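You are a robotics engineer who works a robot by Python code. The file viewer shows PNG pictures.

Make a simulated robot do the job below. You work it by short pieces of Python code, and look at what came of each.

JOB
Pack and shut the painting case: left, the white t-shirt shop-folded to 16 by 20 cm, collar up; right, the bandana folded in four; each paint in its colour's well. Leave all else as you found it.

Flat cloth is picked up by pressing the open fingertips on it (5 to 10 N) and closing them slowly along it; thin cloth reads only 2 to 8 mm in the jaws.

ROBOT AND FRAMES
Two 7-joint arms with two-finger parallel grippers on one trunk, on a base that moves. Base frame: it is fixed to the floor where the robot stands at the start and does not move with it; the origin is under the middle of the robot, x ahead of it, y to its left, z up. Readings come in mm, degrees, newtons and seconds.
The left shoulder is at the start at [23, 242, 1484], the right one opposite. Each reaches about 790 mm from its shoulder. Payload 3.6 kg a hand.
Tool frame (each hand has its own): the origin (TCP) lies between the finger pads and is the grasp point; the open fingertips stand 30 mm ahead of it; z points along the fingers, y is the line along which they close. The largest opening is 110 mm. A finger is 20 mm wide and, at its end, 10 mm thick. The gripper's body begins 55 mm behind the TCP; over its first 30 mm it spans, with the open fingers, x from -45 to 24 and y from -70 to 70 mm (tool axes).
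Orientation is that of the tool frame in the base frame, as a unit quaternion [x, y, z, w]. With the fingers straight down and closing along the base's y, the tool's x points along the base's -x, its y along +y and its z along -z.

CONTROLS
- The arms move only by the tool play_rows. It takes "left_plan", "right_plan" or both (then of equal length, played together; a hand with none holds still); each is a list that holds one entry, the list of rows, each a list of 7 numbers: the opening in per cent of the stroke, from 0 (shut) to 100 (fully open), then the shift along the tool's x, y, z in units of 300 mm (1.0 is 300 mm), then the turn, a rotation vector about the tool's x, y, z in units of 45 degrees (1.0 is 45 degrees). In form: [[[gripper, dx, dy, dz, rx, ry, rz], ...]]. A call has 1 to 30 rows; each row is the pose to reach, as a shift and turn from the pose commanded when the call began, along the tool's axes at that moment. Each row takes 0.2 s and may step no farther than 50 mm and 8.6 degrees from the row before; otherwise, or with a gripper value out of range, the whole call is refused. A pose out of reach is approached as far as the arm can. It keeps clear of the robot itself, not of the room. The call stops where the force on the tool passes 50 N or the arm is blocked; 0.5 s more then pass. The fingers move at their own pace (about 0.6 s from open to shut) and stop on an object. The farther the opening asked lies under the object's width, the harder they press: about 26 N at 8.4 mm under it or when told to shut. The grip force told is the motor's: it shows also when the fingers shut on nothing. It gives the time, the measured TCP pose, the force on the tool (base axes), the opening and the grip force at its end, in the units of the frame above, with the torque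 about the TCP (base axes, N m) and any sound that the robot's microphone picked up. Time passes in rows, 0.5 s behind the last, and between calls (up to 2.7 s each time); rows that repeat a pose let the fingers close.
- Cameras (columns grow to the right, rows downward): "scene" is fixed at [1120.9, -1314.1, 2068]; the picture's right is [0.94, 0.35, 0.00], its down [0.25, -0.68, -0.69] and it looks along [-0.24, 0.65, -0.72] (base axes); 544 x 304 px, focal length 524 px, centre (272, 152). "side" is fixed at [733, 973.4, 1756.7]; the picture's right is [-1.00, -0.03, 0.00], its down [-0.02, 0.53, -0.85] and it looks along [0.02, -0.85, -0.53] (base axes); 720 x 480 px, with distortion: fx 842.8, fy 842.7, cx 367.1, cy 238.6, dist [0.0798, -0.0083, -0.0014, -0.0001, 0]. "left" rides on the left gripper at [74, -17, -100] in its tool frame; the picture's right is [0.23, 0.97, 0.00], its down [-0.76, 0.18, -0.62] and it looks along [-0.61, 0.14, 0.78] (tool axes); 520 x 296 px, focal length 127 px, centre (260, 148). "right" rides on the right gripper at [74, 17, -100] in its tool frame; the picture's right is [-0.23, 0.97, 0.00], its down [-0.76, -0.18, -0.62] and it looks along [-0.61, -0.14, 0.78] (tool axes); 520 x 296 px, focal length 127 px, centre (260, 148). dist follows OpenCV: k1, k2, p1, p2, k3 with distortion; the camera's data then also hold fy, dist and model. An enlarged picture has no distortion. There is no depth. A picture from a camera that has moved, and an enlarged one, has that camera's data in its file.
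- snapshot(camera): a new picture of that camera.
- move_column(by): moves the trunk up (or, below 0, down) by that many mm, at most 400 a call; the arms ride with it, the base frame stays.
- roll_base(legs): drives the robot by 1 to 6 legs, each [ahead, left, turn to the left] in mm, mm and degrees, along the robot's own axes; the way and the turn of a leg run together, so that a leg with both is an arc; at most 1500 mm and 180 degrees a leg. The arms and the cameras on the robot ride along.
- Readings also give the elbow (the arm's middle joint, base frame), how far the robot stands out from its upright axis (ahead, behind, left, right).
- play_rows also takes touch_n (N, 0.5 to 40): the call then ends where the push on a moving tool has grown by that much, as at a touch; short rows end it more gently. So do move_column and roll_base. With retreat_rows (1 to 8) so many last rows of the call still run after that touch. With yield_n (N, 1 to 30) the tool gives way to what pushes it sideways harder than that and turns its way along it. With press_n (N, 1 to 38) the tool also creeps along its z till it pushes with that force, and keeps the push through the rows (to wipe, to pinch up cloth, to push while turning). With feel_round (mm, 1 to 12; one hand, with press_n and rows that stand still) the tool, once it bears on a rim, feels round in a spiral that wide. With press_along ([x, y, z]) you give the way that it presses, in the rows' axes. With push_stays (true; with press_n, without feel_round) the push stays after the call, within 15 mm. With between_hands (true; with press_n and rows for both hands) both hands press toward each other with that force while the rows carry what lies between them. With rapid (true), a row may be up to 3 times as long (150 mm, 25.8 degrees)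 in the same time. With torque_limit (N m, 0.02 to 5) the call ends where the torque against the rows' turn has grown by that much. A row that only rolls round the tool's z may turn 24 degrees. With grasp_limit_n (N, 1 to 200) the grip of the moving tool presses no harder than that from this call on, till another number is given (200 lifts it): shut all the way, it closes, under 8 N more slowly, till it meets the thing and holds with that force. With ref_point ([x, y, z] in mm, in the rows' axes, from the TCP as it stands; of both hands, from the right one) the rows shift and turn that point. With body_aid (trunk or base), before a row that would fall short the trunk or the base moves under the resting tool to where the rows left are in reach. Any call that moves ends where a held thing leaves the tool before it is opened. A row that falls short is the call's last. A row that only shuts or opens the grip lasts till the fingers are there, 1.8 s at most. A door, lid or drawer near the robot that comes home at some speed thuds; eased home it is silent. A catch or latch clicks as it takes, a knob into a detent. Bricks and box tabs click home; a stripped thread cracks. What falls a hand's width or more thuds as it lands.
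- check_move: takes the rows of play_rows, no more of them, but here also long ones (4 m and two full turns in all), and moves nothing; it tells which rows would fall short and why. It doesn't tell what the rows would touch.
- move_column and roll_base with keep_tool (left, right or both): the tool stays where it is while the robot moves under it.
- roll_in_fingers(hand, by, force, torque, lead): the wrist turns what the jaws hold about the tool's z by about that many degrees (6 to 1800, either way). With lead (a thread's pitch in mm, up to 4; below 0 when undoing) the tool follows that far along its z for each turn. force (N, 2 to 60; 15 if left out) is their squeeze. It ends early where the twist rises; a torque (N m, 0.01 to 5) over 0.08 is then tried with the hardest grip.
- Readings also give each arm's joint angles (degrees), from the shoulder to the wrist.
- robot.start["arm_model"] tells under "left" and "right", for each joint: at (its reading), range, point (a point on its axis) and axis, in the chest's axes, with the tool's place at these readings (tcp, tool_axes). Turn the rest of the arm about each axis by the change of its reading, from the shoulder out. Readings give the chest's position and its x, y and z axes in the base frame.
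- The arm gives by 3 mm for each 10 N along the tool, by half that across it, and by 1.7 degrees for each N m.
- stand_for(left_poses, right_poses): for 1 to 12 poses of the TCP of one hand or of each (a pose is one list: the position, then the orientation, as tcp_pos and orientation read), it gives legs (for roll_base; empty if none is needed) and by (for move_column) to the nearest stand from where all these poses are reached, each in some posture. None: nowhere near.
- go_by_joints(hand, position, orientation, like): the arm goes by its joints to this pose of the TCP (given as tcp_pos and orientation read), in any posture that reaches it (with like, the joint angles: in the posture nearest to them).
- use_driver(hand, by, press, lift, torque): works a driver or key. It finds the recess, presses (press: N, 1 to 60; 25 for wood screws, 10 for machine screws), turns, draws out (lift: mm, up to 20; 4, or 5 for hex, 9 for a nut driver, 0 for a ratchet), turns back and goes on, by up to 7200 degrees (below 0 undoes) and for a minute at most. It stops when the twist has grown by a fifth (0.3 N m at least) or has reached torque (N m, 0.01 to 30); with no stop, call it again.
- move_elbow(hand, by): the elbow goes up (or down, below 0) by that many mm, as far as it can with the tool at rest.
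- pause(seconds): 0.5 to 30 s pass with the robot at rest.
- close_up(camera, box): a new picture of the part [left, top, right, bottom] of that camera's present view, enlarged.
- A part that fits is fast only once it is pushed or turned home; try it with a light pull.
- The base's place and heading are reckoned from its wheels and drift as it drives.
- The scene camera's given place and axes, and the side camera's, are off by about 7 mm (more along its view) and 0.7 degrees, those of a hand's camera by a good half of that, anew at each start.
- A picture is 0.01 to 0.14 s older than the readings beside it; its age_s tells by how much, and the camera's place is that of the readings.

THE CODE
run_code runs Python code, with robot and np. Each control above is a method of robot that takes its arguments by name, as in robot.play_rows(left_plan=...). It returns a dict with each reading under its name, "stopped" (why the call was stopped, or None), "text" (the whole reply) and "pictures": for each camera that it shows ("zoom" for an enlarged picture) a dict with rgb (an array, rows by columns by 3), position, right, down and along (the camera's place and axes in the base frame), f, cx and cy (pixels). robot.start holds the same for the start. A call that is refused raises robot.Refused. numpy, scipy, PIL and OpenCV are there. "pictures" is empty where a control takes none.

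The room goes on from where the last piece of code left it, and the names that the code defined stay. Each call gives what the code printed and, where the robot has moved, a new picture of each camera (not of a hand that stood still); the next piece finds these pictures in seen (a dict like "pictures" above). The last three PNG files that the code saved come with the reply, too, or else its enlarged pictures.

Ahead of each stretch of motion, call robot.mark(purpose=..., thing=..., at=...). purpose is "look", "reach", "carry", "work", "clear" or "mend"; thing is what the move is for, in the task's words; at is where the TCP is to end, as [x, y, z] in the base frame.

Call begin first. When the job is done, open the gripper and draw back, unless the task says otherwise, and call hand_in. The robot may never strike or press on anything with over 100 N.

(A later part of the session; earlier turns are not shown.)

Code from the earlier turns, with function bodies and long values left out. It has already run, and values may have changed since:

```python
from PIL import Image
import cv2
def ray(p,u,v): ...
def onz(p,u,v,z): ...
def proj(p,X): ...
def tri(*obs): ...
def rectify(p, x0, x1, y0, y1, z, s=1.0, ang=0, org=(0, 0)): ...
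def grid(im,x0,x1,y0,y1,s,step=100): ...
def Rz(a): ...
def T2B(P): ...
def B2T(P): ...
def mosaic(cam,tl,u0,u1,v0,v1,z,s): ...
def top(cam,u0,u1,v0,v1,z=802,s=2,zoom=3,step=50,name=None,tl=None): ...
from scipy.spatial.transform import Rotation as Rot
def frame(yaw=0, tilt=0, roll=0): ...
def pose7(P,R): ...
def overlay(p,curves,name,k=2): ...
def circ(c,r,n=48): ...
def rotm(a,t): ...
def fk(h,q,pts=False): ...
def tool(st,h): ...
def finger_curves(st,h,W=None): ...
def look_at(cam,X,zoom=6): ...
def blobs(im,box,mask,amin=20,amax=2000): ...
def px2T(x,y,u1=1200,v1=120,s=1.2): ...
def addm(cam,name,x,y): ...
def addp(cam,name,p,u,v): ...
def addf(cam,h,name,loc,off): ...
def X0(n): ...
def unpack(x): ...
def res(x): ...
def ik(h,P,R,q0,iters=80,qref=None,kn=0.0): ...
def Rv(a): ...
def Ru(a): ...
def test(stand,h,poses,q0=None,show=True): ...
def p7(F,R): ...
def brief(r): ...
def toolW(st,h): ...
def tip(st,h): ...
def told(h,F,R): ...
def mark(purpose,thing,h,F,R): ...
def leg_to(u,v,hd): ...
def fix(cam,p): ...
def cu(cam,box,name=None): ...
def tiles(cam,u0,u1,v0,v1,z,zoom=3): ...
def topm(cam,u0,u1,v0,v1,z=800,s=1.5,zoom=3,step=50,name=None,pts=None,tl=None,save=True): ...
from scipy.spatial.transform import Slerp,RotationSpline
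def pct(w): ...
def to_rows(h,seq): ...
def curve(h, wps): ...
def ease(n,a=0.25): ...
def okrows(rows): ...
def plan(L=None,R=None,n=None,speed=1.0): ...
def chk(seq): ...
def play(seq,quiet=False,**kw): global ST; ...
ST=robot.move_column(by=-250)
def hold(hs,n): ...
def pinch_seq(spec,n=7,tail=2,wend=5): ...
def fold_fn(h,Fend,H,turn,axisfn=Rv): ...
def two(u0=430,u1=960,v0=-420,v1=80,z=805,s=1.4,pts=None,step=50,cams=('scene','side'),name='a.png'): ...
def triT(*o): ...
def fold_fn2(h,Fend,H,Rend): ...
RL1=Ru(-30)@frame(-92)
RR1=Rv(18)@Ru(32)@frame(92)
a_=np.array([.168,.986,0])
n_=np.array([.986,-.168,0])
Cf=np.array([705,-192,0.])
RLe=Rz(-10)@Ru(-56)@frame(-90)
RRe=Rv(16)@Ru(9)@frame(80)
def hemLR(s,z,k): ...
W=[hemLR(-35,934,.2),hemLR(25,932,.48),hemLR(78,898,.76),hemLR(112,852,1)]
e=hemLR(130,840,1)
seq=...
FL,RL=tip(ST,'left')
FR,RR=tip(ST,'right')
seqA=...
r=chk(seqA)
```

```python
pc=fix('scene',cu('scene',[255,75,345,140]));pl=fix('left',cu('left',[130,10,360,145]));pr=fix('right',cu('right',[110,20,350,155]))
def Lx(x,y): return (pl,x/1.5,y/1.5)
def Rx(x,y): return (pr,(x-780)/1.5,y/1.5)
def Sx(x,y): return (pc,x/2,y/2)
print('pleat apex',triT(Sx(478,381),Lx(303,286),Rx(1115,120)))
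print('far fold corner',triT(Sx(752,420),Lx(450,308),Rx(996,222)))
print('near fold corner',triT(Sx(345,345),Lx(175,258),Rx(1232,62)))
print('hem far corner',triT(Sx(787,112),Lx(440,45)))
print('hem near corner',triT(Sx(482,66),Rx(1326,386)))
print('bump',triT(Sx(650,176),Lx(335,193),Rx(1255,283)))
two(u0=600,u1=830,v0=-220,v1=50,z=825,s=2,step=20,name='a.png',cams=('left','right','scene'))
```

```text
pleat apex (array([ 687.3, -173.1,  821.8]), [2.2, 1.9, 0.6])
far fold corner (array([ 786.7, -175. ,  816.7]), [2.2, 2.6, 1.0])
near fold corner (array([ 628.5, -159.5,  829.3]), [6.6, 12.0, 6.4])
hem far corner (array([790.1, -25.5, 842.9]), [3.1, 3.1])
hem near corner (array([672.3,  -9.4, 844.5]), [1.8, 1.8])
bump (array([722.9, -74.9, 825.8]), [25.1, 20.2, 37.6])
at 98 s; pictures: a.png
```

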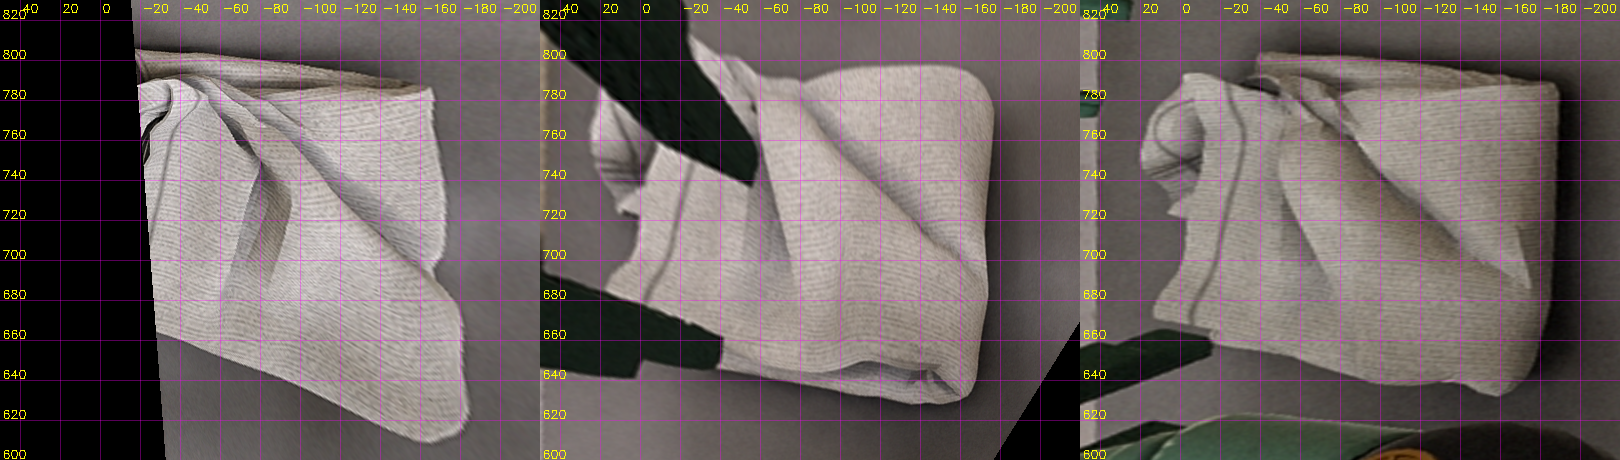

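```python
ps=fix('side',cu('side',[470,250,630,480]))
cv=[(T2B([[u,-266,z] for z in(800,1000)]),(255,255,0)) for u in(400,430,460,490)]+[(T2B([[u,-266,z] for u in(330,500)]),(255,0,255)) for z in(800,850,900,950)]
overlay(ps,cv,'a.png',1.5)
RgL=frame(-190,10);RgR=frame(-10,15)
gl=np.array([777,-148,808.]);gr=np.array([645,-155,810.])
seq=plan(L=[(30,[790,-125,885],Ru(-12)@frame(-150,6)),(30,gl+[5,0,32],RgL)],R=[(32,[640,-140,895],Rv(15)@frame(25)),(32,gr+[-8,0,42],RgR)]);r=chk(seq)
r=chk({'left':[(30,gl,RgL),(0,gl+[0,-20,130],RgL),(0,gl+[0,-40,250],RgL)],'right':[(32,gr,RgR),(0,gr+[0,-20,130],RgR),(0,gr+[0,-40,250],RgR)]})
```

```text
15 rows: every row is in reach
3 rows: every row is in reach
at 98 s; pictures: scene, side, a.png
```

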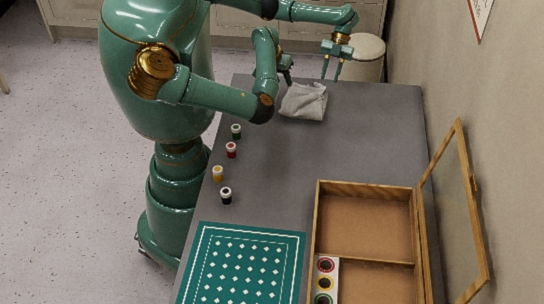

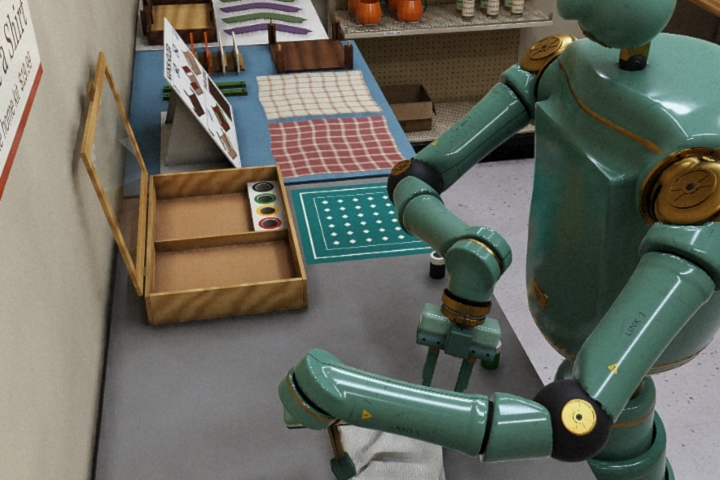

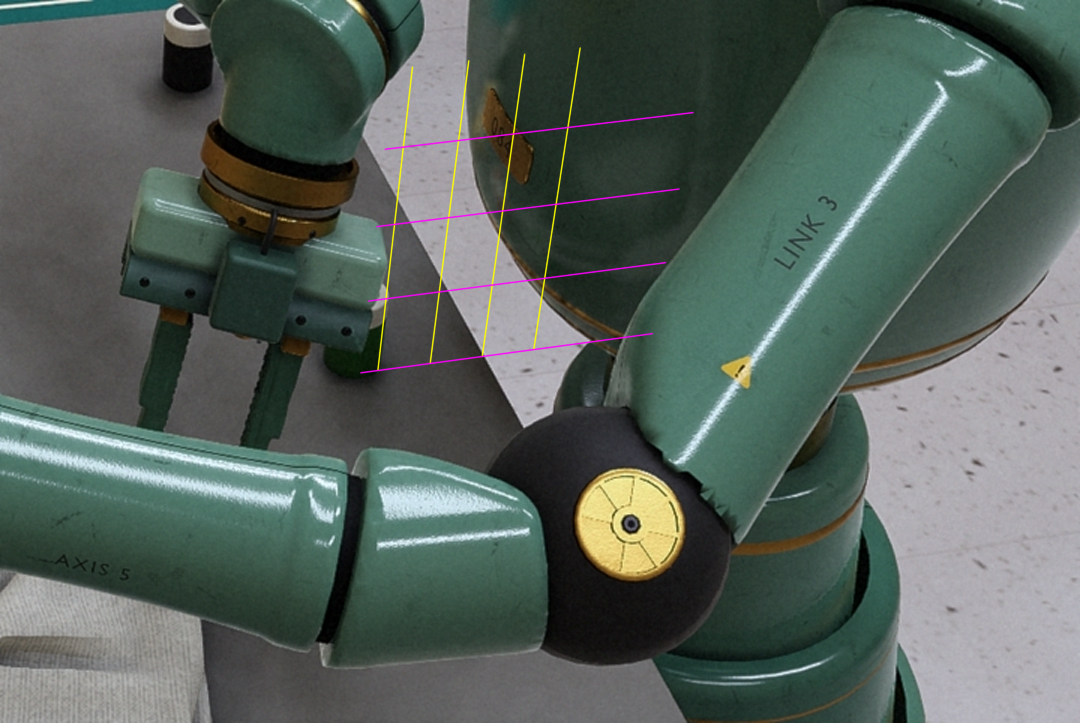

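```python
mark('reach','white t-shirt','right',gr,RgR);play(seq)
two(u0=600,u1=830,v0=-220,v1=50,z=822,s=2,step=20,name='a.png',cams=('left','right','scene'),pts=[gl,gr])
a=cu('left',[150,40,370,165]);b=cu('right',[150,40,370,165]);Image.fromarray(np.hstack([a['rgb'],b['rgb']])).resize((1560,444),Image.BICUBIC).save('c.png')
```

```text
t 101.4 stopped: None base [334.0, -194.3, 13.3] chest [370.4, -183.1, 1233.8]
  left tip [ 782.2 -148.1  840.2] z-axis [-0.17  0.03 -0.98] F [0.4, -0.1, -0.3] w 31.5 grip 0.1 q [56, 12, -52, 70, 99, -134, -98] elb [586.0, 20.0, 1046.0]
  right tip [ 636.6 -155.2  851.2] z-axis [ 0.26 -0.05 -0.97] F [0.0, 0.2, -0.2] w 33.4 grip 0.0 q [61, -9, -90, 90, 84, -123, 148] elb [586.0, -428.0, 1058.0]
  >> left joints allow a turn about the tool's z of: [70.0, -270.0] | right joints allow a turn about the tool's z of: [30.0, -320.0]
at 102 s; pictures: scene, right, left, side, a.png, c.png
```

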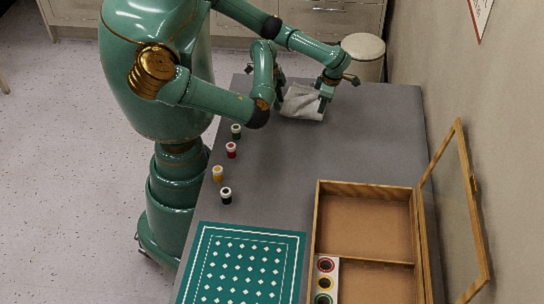

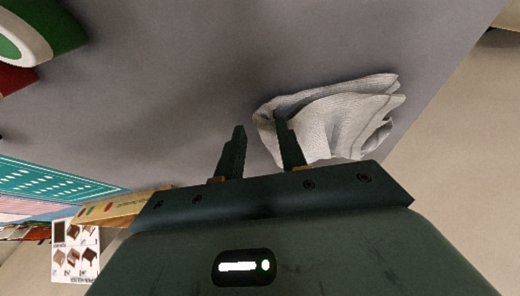

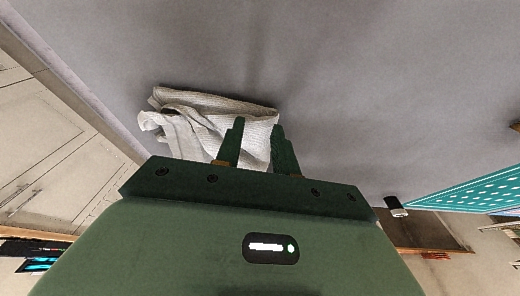

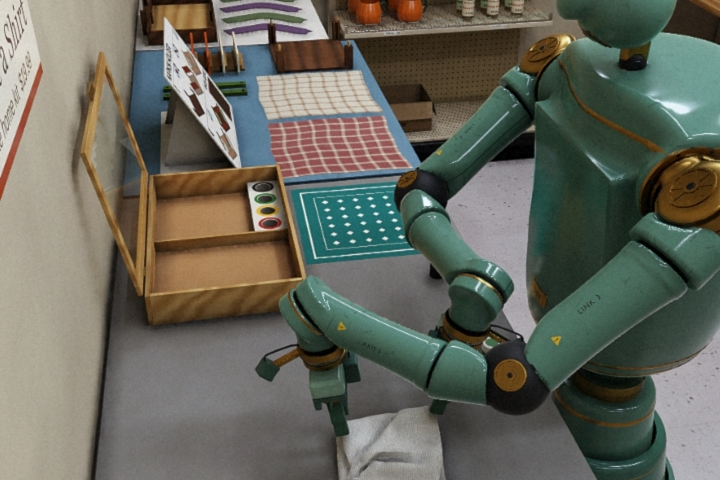

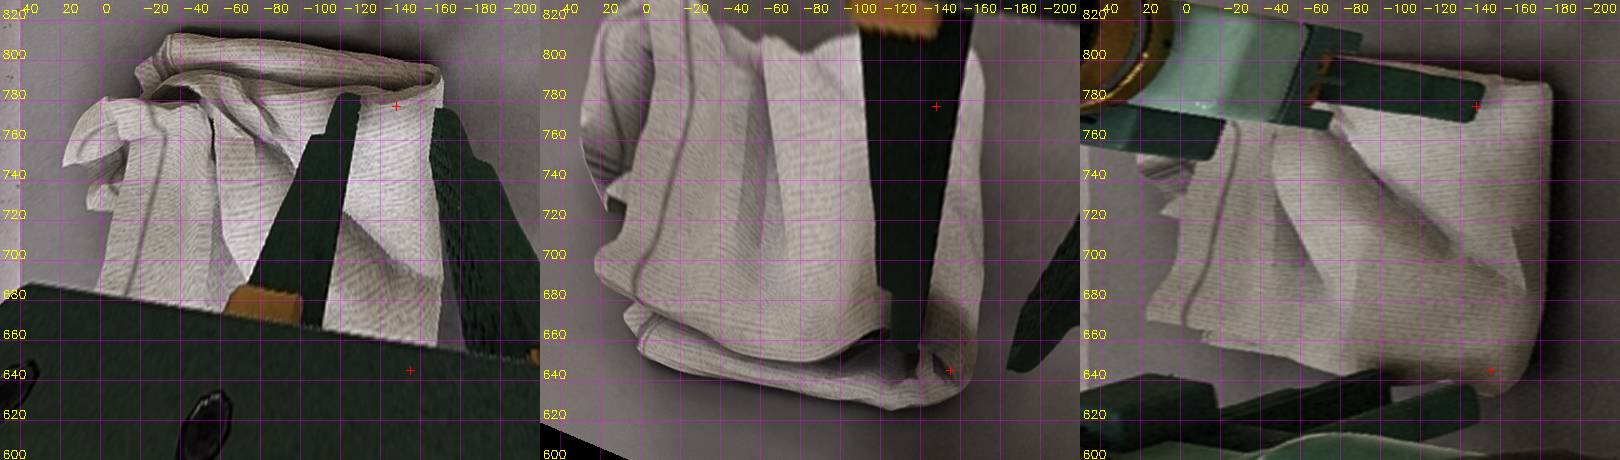

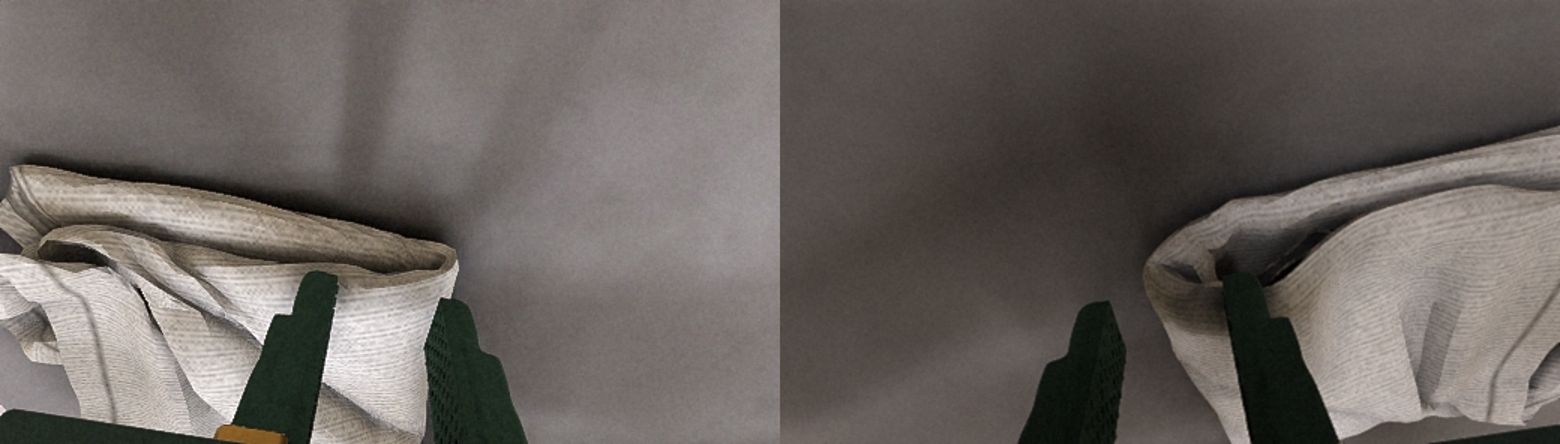

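```python
gl=np.array([772,-143,808.]);gr=np.array([652,-154,810.])
play(plan(L=[(30,gl+[1,0,8],RgL)],R=[(34,gr+[-1,0,7],RgR)],n=4))
mark('work','white t-shirt','right',gr,RgR)
play(hold(['left','right'],4),press_n=5)
a=cu('left',[190,75,330,175]);b=cu('right',[190,75,330,175]);Image.fromarray(np.hstack([a['rgb'],b['rgb']])).resize((1560,444),Image.BICUBIC).save('c.png')
Image.fromarray(cu('scene',[255,75,345,140])['rgb']).resize((1088,608),Image.BICUBIC).save('b.png')
```

```text
t 103.2 stopped: None base [334.0, -194.3, 13.3] chest [370.4, -183.2, 1233.8]
  left tip [ 773.2 -142.8  816.6] z-axis [-0.17  0.03 -0.99] F [0.4, -0.6, 0.3] w 28.6 grip 0.4 q [53, 13, -52, 71, 94, -130, -101] elb [575.0, 25.0, 1032.0]
  right tip [ 651.  -153.9  817.1] z-axis [ 0.25 -0.04 -0.97] F [-0.2, -0.1, 0.5] w 33.4 grip 0.1 q [58, -9, -90, 83, 76, -115, 139] elb [577.0, -428.0, 1046.0]
  >> left joints allow a turn about the tool's z of: [70.0, -270.0] | right joints allow a turn about the tool's z of: [40.0, -310.0]
t 104.5 stopped: None base [334.0, -194.3, 13.3] chest [370.2, -183.2, 1233.8]
  left tip [ 771.9 -143.4  811.5] z-axis [-0.17  0.03 -0.99] F [0.9, 0.0, 2.7] w 28.6 grip 0.3 q [52, 13, -52, 71, 93, -129, -102] elb [573.0, 25.0, 1030.0]
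  right tip [ 652.6 -154.6  811.8] z-axis [ 0.25 -0.04 -0.97] F [-0.4, -0.1, 1.0] w 33.4 grip 0.0 q [58, -9, -90, 82, 75, -114, 138] elb [576.0, -428.0, 1044.0]
  >> left joints allow a turn about the tool's z of: [70.0, -270.0] | right joints allow a turn about the tool's z of: [40.0, -310.0]
at 105 s; pictures: scene, right, left, side, c.png, b.png
```

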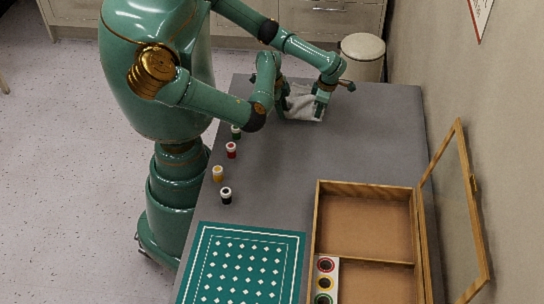

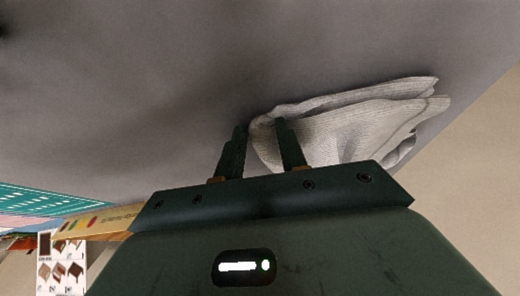

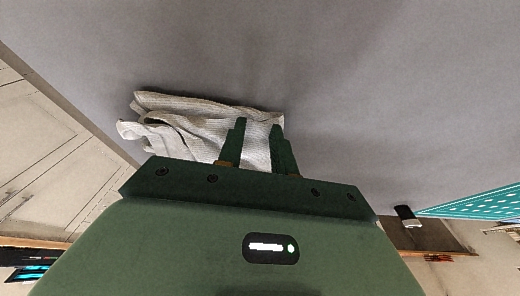

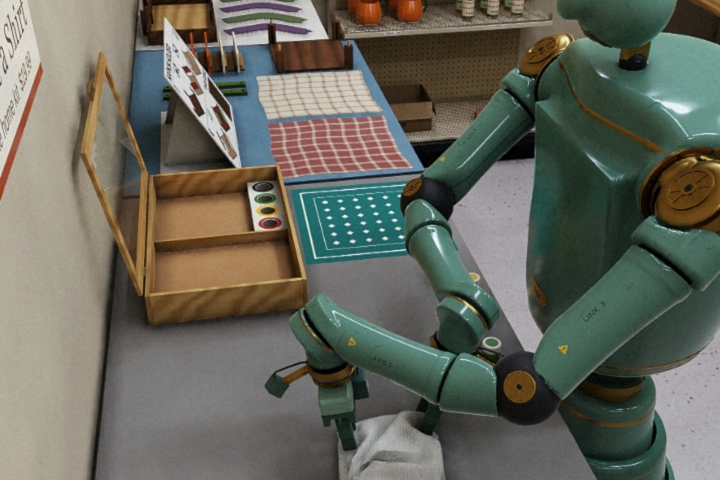

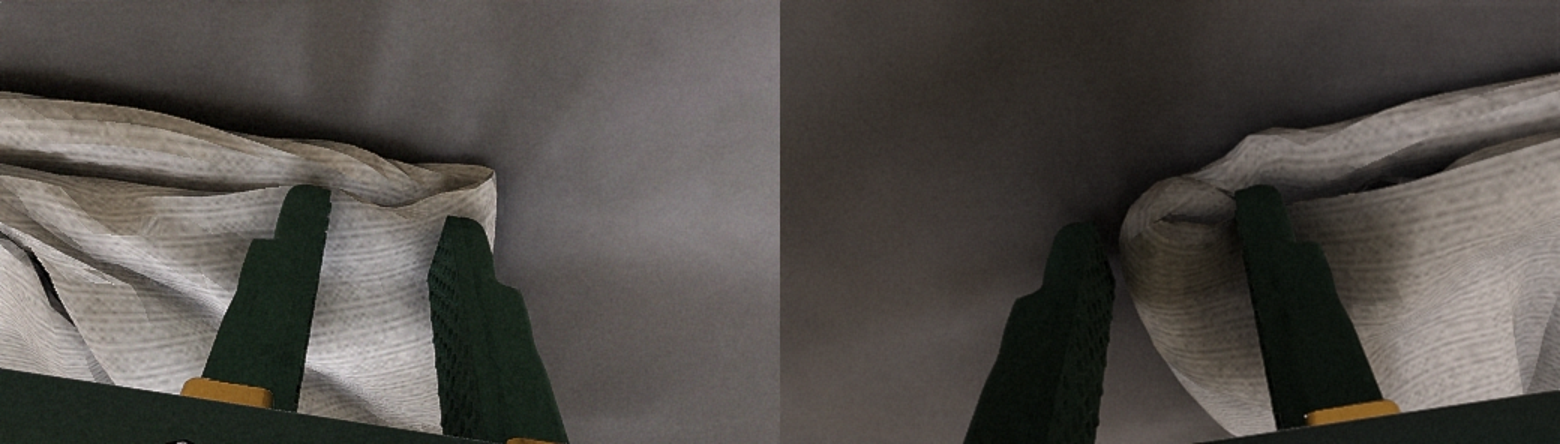

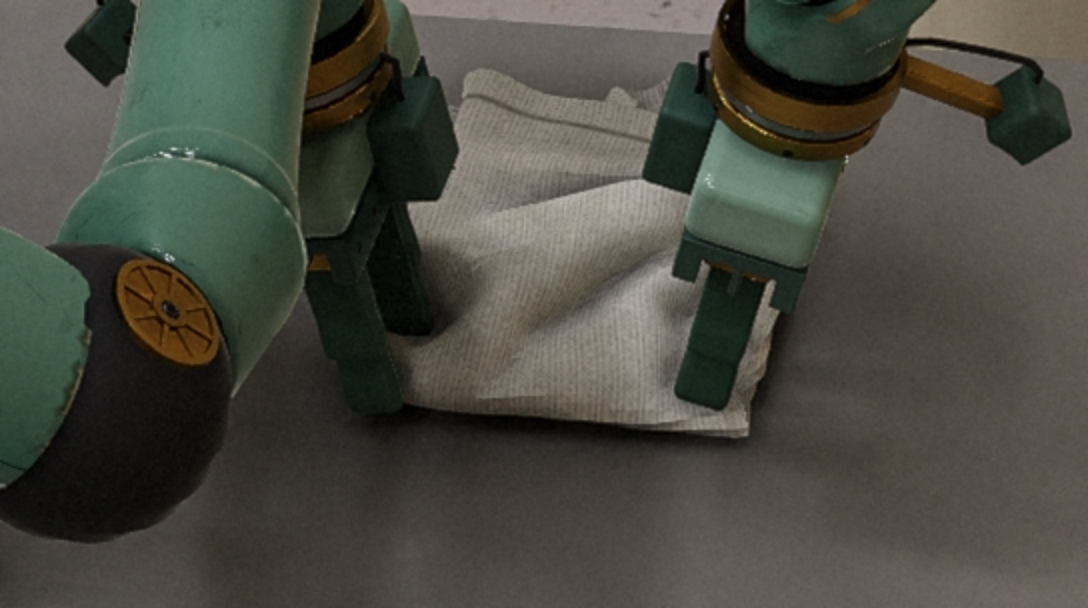

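```python
s1=hold(['left','right'],3);s2=pinch_seq({'left':[0,0,0],'right':[0,0,0]},n=5,tail=1)
play({h:s1[h]+s2[h] for h in s1},press_n=5)
a=cu('left',[190,75,330,175]);b=cu('right',[190,75,330,175]);Image.fromarray(np.hstack([a['rgb'],b['rgb']])).resize((1560,444),Image.BICUBIC).save('c.png')
Image.fromarray(cu('scene',[255,75,345,140])['rgb']).resize((1088,608),Image.BICUBIC).save('b.png')
```

```text
t 114.4 stopped: None base [334.0, -194.3, 13.3] chest [369.7, -183.4, 1233.8]
  left tip [ 772.  -143.3  809.5] z-axis [-0.17  0.03 -0.99] F [-0.2, -0.2, 5.3] w 6.6 grip 3.1 q [52, 13, -52, 70, 93, -128, -102] elb [573.0, 24.0, 1029.0]
  right tip [ 653.2 -154.   809.1] z-axis [ 0.26 -0.04 -0.97] F [-0.3, 0.4, 5.2] w 8.1 grip 5.3 q [58, -9, -91, 82, 74, -113, 138] elb [574.0, -427.0, 1043.0]
  >> left joints allow a turn about the tool's z of: [70.0, -270.0] | right joints allow a turn about the tool's z of: [40.0, -310.0]
at 115 s; pictures: scene, right, left, side, c.png, b.png
```

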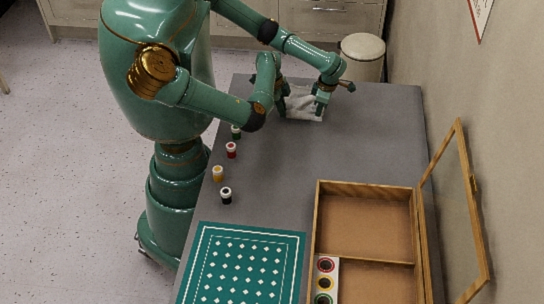

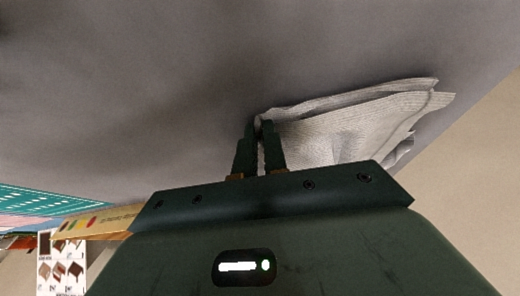

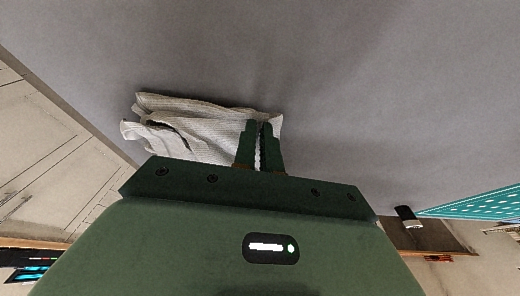

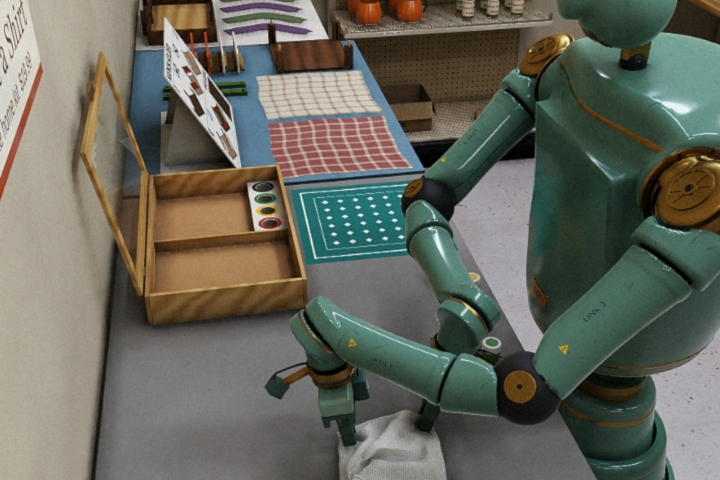

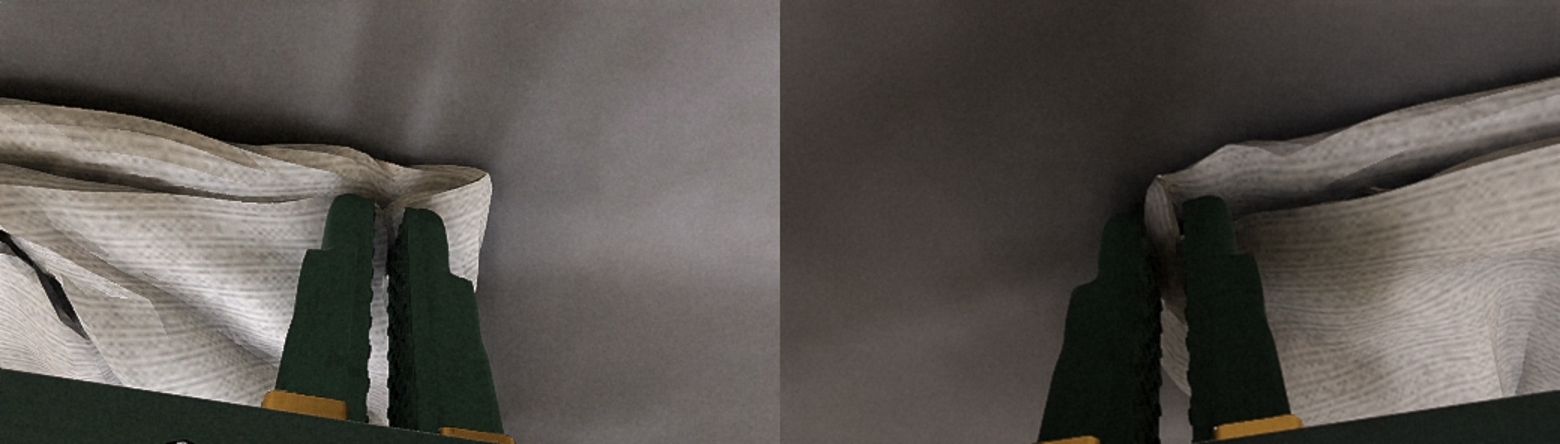

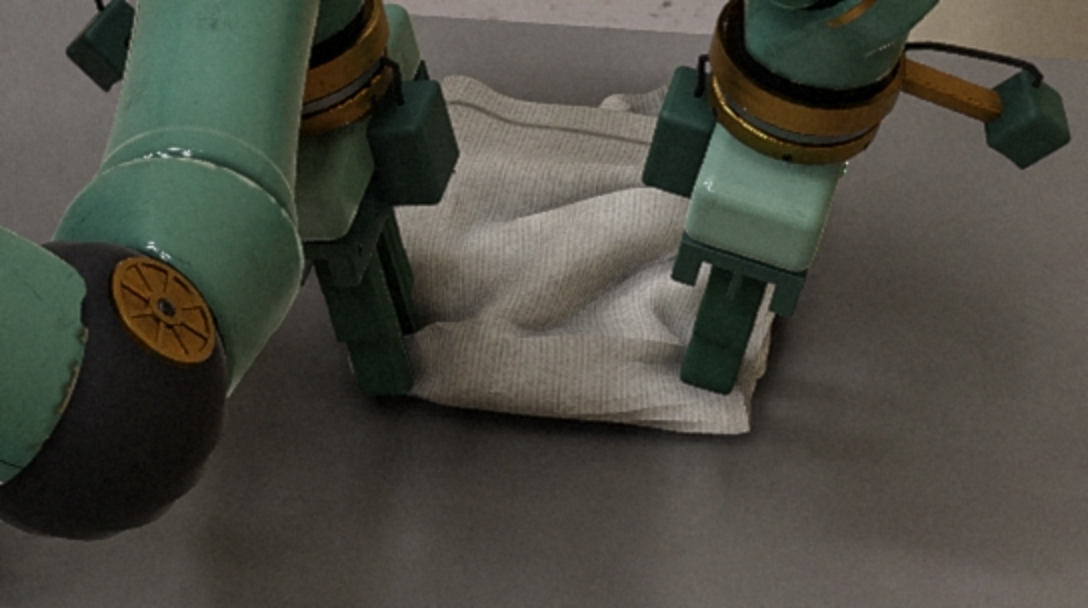

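```python
FL,RL=tip(ST,'left');FR,RR=tip(ST,'right')
mark('carry','white t-shirt','right',[850,-677,835],frame(90,12))
def pair(c,yaw,sep,tilt=0,oL=10,oR=15,dz=0):
    # c: middle of the two tips; yaw: 0 = left hand far, 90 = side by side
    d=Rz(yaw)@[1,0,0];c=np.array(c,float)
    return (0,c+d*sep/2+[0,0,dz/2],Rv(tilt)@frame(yaw-185,oL)),(0,c-d*sep/2-[0,0,dz/2],Rv(tilt)@frame(yaw-5,oR))
print(np.linalg.norm(FL-FR),np.degrees(np.arctan2(*(FL-FR)[[1,0]])))
W=[pair([714,-135,870],2,121,oL=10),pair([717,-115,965],-2,123,oL=10),pair([720,-135,1062],0,124,tilt=5,oL=12,oR=15)]
seq=plan(L=[w[0] for w in W],R=[w[1] for w in W],n=13);r=chk(seq)
if 'every row' in r['text']:
    play(seq)
    Image.fromarray(cu('scene',[245,0,365,110])['rgb']).resize((1088,608),Image.BICUBIC).save('b.png')
    Image.fromarray(cu('side',[280,230,480,430])['rgb']).save('a.png')
    a=cu('left',[170,60,350,175]);b=cu('right',[170,60,350,175]);Image.fromarray(np.hstack([a['rgb'],b['rgb']])).resize((1560,444),Image.BICUBIC).save('c.png')
```

```text
119.23863963117134 5.175267893785369
13 rows: every row is in reach
t 118.1 stopped: None base [334.0, -194.3, 13.3] chest [370.3, -183.0, 1234.6]
  left tip [ 781.9 -134.3 1060.5] z-axis [-0.13  0.02 -0.99] F [0.3, -0.4, -0.2] w 2.0 grip 24.6 q [92, 25, -74, 84, 143, -138, -73] elb [632.0, 85.0, 1217.0]
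  right tip [ 660.2 -135.7 1060.4] z-axis [ 0.34 -0.02 -0.94] F [-0.3, -0.2, -0.2] w 7.5 grip 3.0 q [97, -13, -84, 93, 118, -128, 154] elb [634.0, -408.0, 1241.0]
  >> left joints allow a turn about the tool's z of: [120.0, -290.0] | right joints allow a turn about the tool's z of: [20.0, -340.0]
at 119 s; pictures: scene, right, left, side, b.png, a.png, c.png
```

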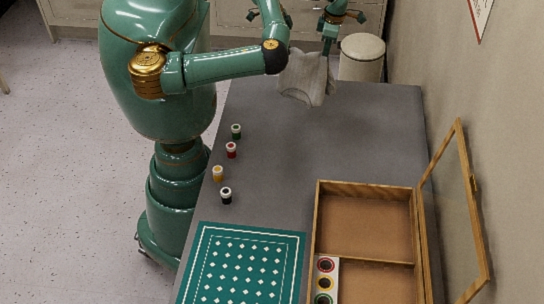

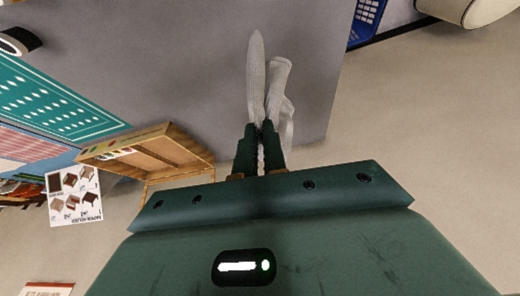

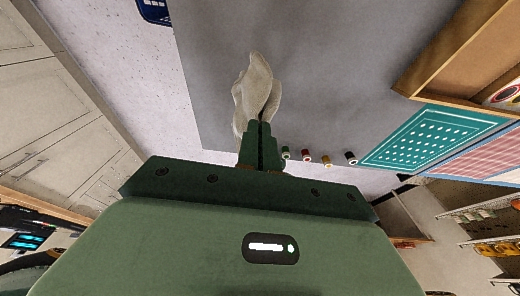

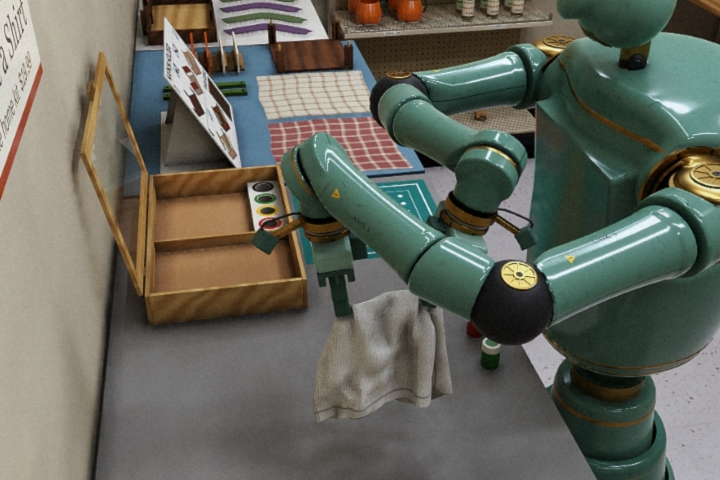

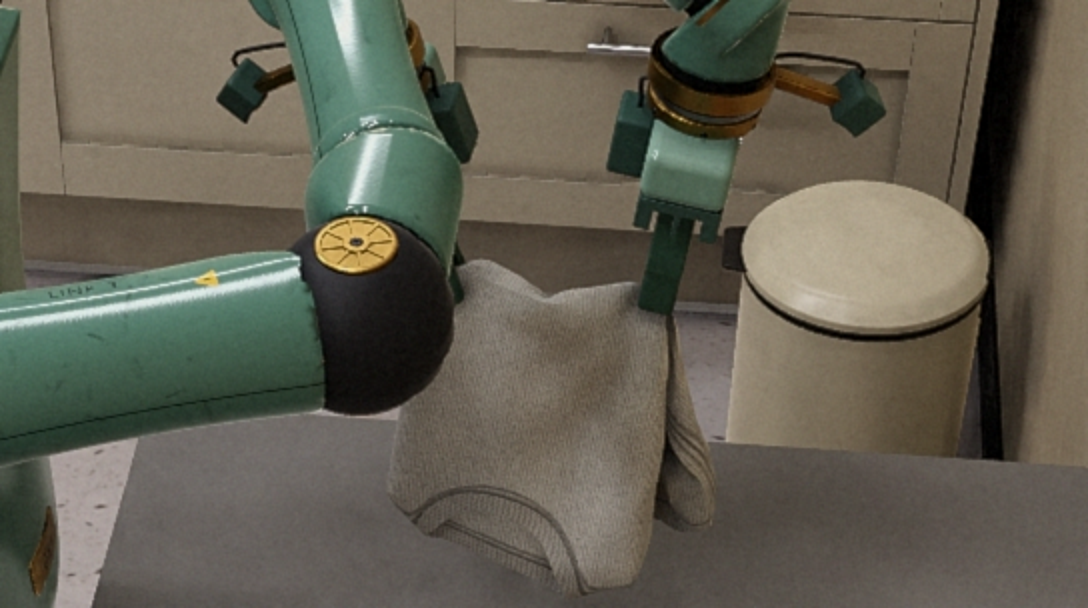

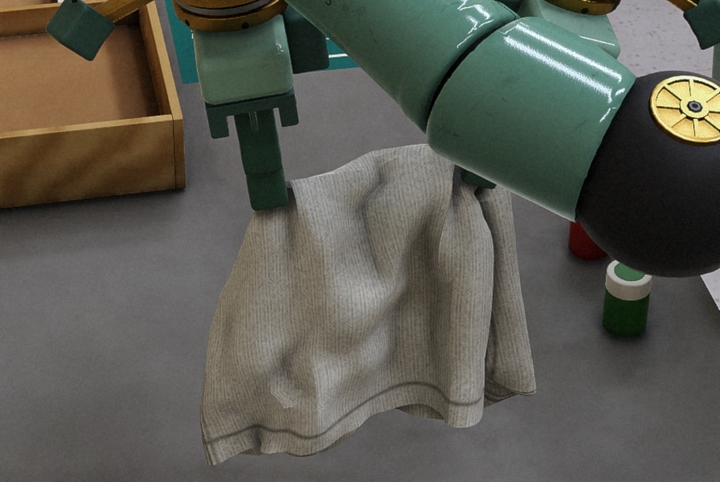

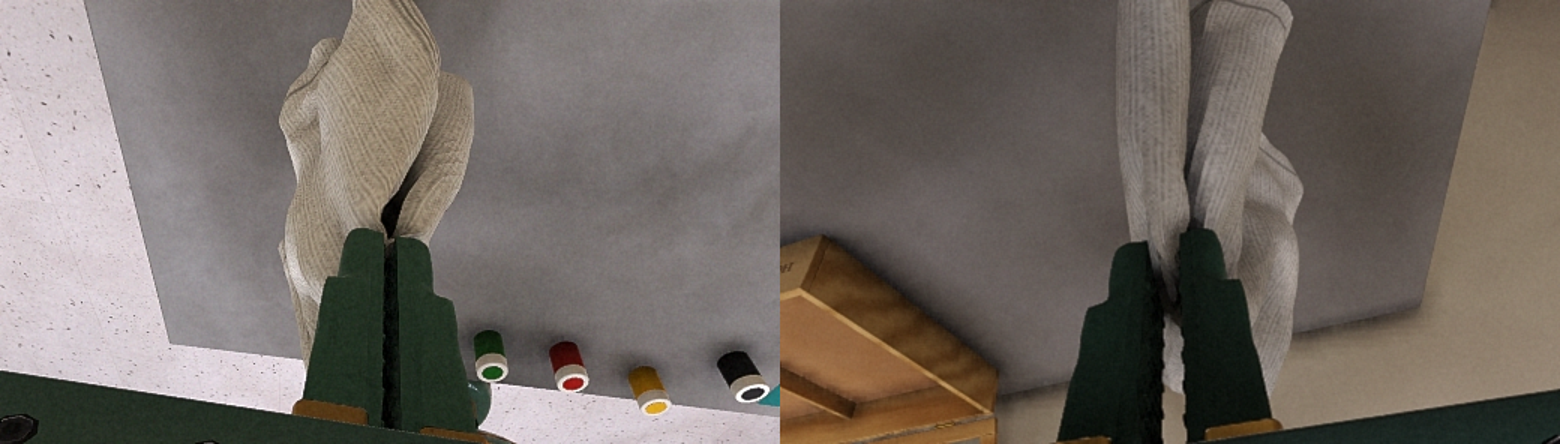

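```python
def plane_view(p,O,ex,ey,w,h,s=2,step=20,x0=0,y0=0):
    # picture right = ex, picture up = ey (table frame), O = origin; covers x0..x0+w, y0..y0+h
    xs=x0+(np.arange(int(w*s))+.5)/s;ys=y0+h-(np.arange(int(h*s))+.5)/s
    X=np.array(O,float)+xs[None,:,None]*np.array(ex,float)+ys[:,None,None]*np.array(ey,float)
    uv=proj(p,T2B(X.reshape(-1,3))).reshape(len(ys),len(xs),2).astype(np.float32)
    im=cv2.remap(p['rgb'],uv[...,0]-.5,uv[...,1]-.5,cv2.INTER_CUBIC);ov=im.copy()
    for x in range(int(np.ceil(x0/step))*step,int(x0+w)+1,step): cv2.line(ov,(int((x-x0)*s),0),(int((x-x0)*s),im.shape[0]),(255,0,255),1)
    for y in range(int(np.ceil(y0/step))*step,int(y0+h)+1,step): cv2.line(ov,(0,int((y0+h-y)*s)),(im.shape[1],int((y0+h-y)*s)),(255,0,255),1)
    im=cv2.addWeighted(ov,.3,im,.7,0)
    for x in range(int(np.ceil(x0/step/2))*step*2,int(x0+w)+1,2*step): cv2.putText(im,str(x),(int((x-x0)*s)+2,12),0,.4,(255,255,0),1)
    for y in range(int(np.ceil(y0/step))*step,int(y0+h)+1,step): cv2.putText(im,str(y),(2,int((y0+h-y)*s)-2),0,.4,(255,255,0),1)
    return im
pc=fix('scene',cu('scene',[255,35,365,115]));ps=fix('side',cu('side',[290,270,470,430]))
a=plane_view(pc,[0,-146,0],[1,0,0],[0,0,1],260,270,2.6,x0=590,y0=830);b=plane_view(ps,[0,-118,0],[1,0,0],[0,0,1],260,270,2.6,x0=590,y0=830)
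Image.fromarray(np.hstack([a,b])).save('a.png')
a=cu('left',[200,35,320,125]);b=cu('right',[200,20,320,125]);Image.fromarray(np.hstack([a['rgb'],b['rgb']])).resize((1560,444),Image.BICUBIC).save('c.png')
```

```text
at 120 s; pictures: a.png, c.png
```

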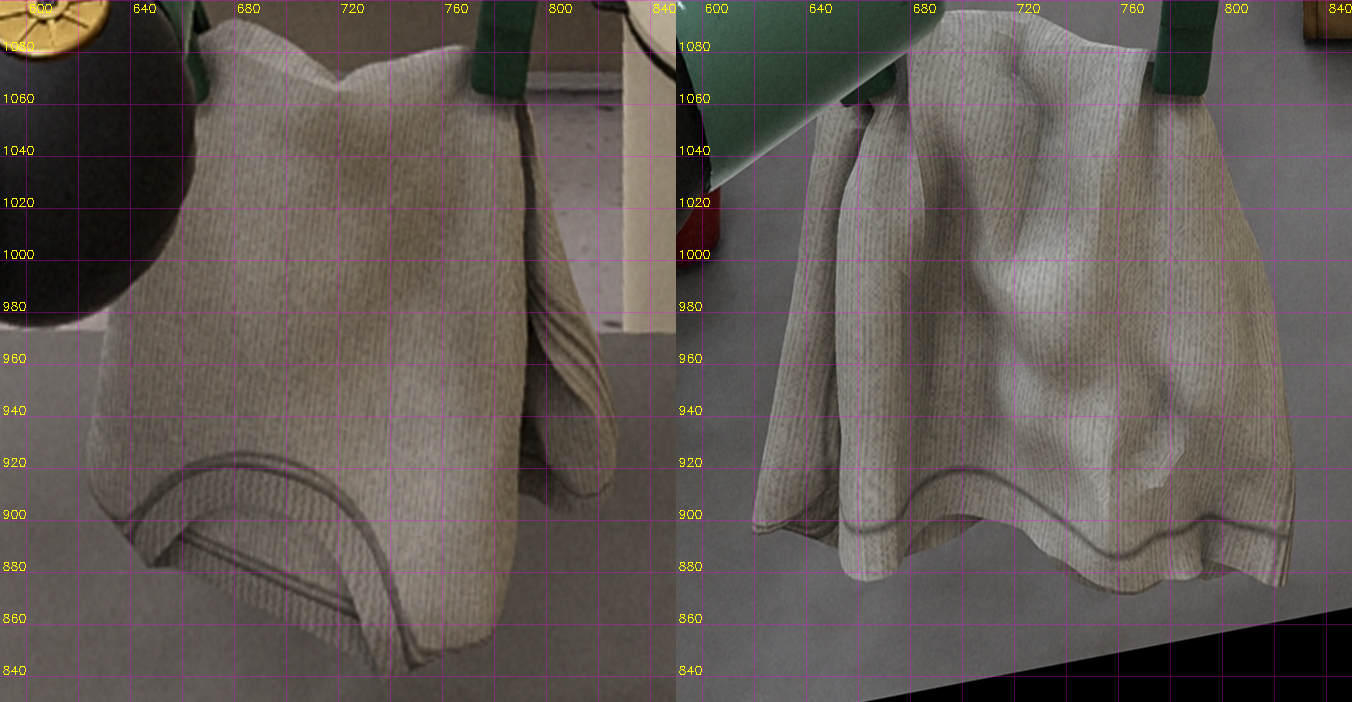

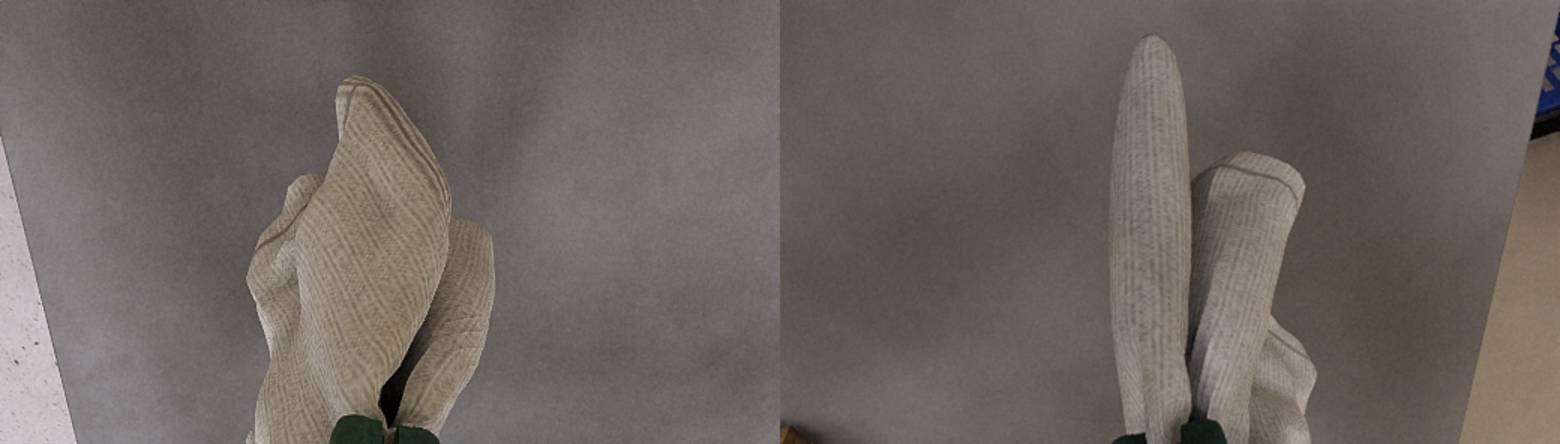

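```python
def pairU(c,yaw,sep,ru=0,**k):
    l,r=pair(c,yaw,sep,**k);return (0,l[1],Ru(ru)@l[2]),(0,r[1],Ru(ru)@r[2])
W=[pairU([706,-70,1058],-3,124,ru=3,oL=11,tilt=2),pairU([697,-22,1046],-5,124,ru=10),pairU([696,-26,1022],-5,124,ru=12),pairU([696,-62,992],-5,124,ru=14),pairU([696,-112,945],-5,124,ru=16)]
seq=plan(L=[w[0] for w in W],R=[w[1] for w in W],n=18);r=chk(seq)
print([round(float(np.linalg.norm(l[1]-rr[1])),1) for l,rr in zip(seq['left'],seq['right'])])
```

```text
18 rows: right hand would fall short: row 6, 7, 8, 9, 10, 11 (row 6: joint 2 at its end (1 is at the shoulder); short by 8.0 mm and 1.0 degrees; another posture of the arm reaches the last pose; with body_aid the robot looks for a place from which the rows are in reach)
[121.8, 122.0, 122.3, 122.6, 122.8, 122.7, 122.5, 123.1, 124.0, 124.3, 124.4, 124.3, 124.2, 124.1, 124.1, 124.0, 124.0, 124.0]
at 120 s; pictures: scene, side
```

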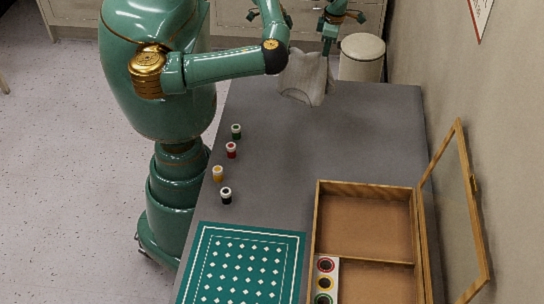

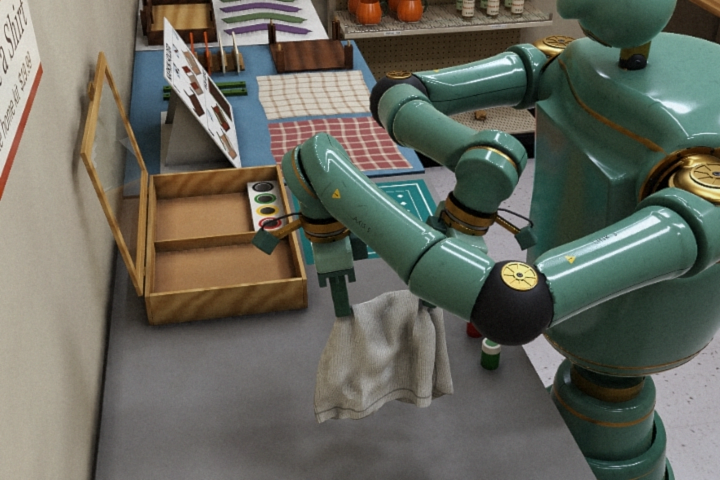

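```python
W=[pairU([706,-70,1054],-3,124,ru=12,oL=11,tilt=1),pairU([697,-24,1040],-5,124,ru=21),pairU([696,-34,1016],-5,124,ru=22),pairU([696,-72,988],-5,124,ru=22),pairU([696,-118,945],-5,124,ru=21)]
seq=plan(L=[w[0] for w in W],R=[w[1] for w in W],n=18);r=chk(seq)
if 'every row' in r['text']:
    mark('mend','white t-shirt','right',*pairU([696,-205,822],-5,124,ru=20)[1][1:]);play(seq)
    Image.fromarray(cu('scene',[245,40,365,130])['rgb']).resize((1088,608),Image.BICUBIC).save('b.png')
    Image.fromarray(cu('side',[280,330,480,480])['rgb']).save('a.png')
    a=cu('left',[130,20,370,165]);b=cu('right',[150,20,390,165]);Image.fromarray(np.hstack([a['rgb'],b['rgb']])).resize((1560,444),Image.BICUBIC).save('c.png')
```

```text
18 rows: every row is in reach
t 123.6 stopped: None base [334.0, -194.3, 13.3] chest [370.6, -183.0, 1233.7]
  left tip [ 758.3 -123.8  944.1] z-axis [-0.17  0.38 -0.91] F [0.3, -0.3, -0.9] w 2.0 grip 25.0 q [91, 16, -98, 80, 134, -132, -75] elb [645.0, 35.0, 1201.0]
  right tip [ 634.1 -113.   944.7] z-axis [ 0.25  0.31 -0.92] F [0.1, -0.1, -0.1] w 7.3 grip 2.7 q [71, -4, -85, 104, 82, -106, 149] elb [619.0, -456.0, 1103.0]
  >> left joints allow a turn about the tool's z of: [120.0, -280.0] | right joints allow a turn about the tool's z of: [20.0, -320.0]
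at 124 s; pictures: scene, right, left, side, b.png, a.png, c.png
```

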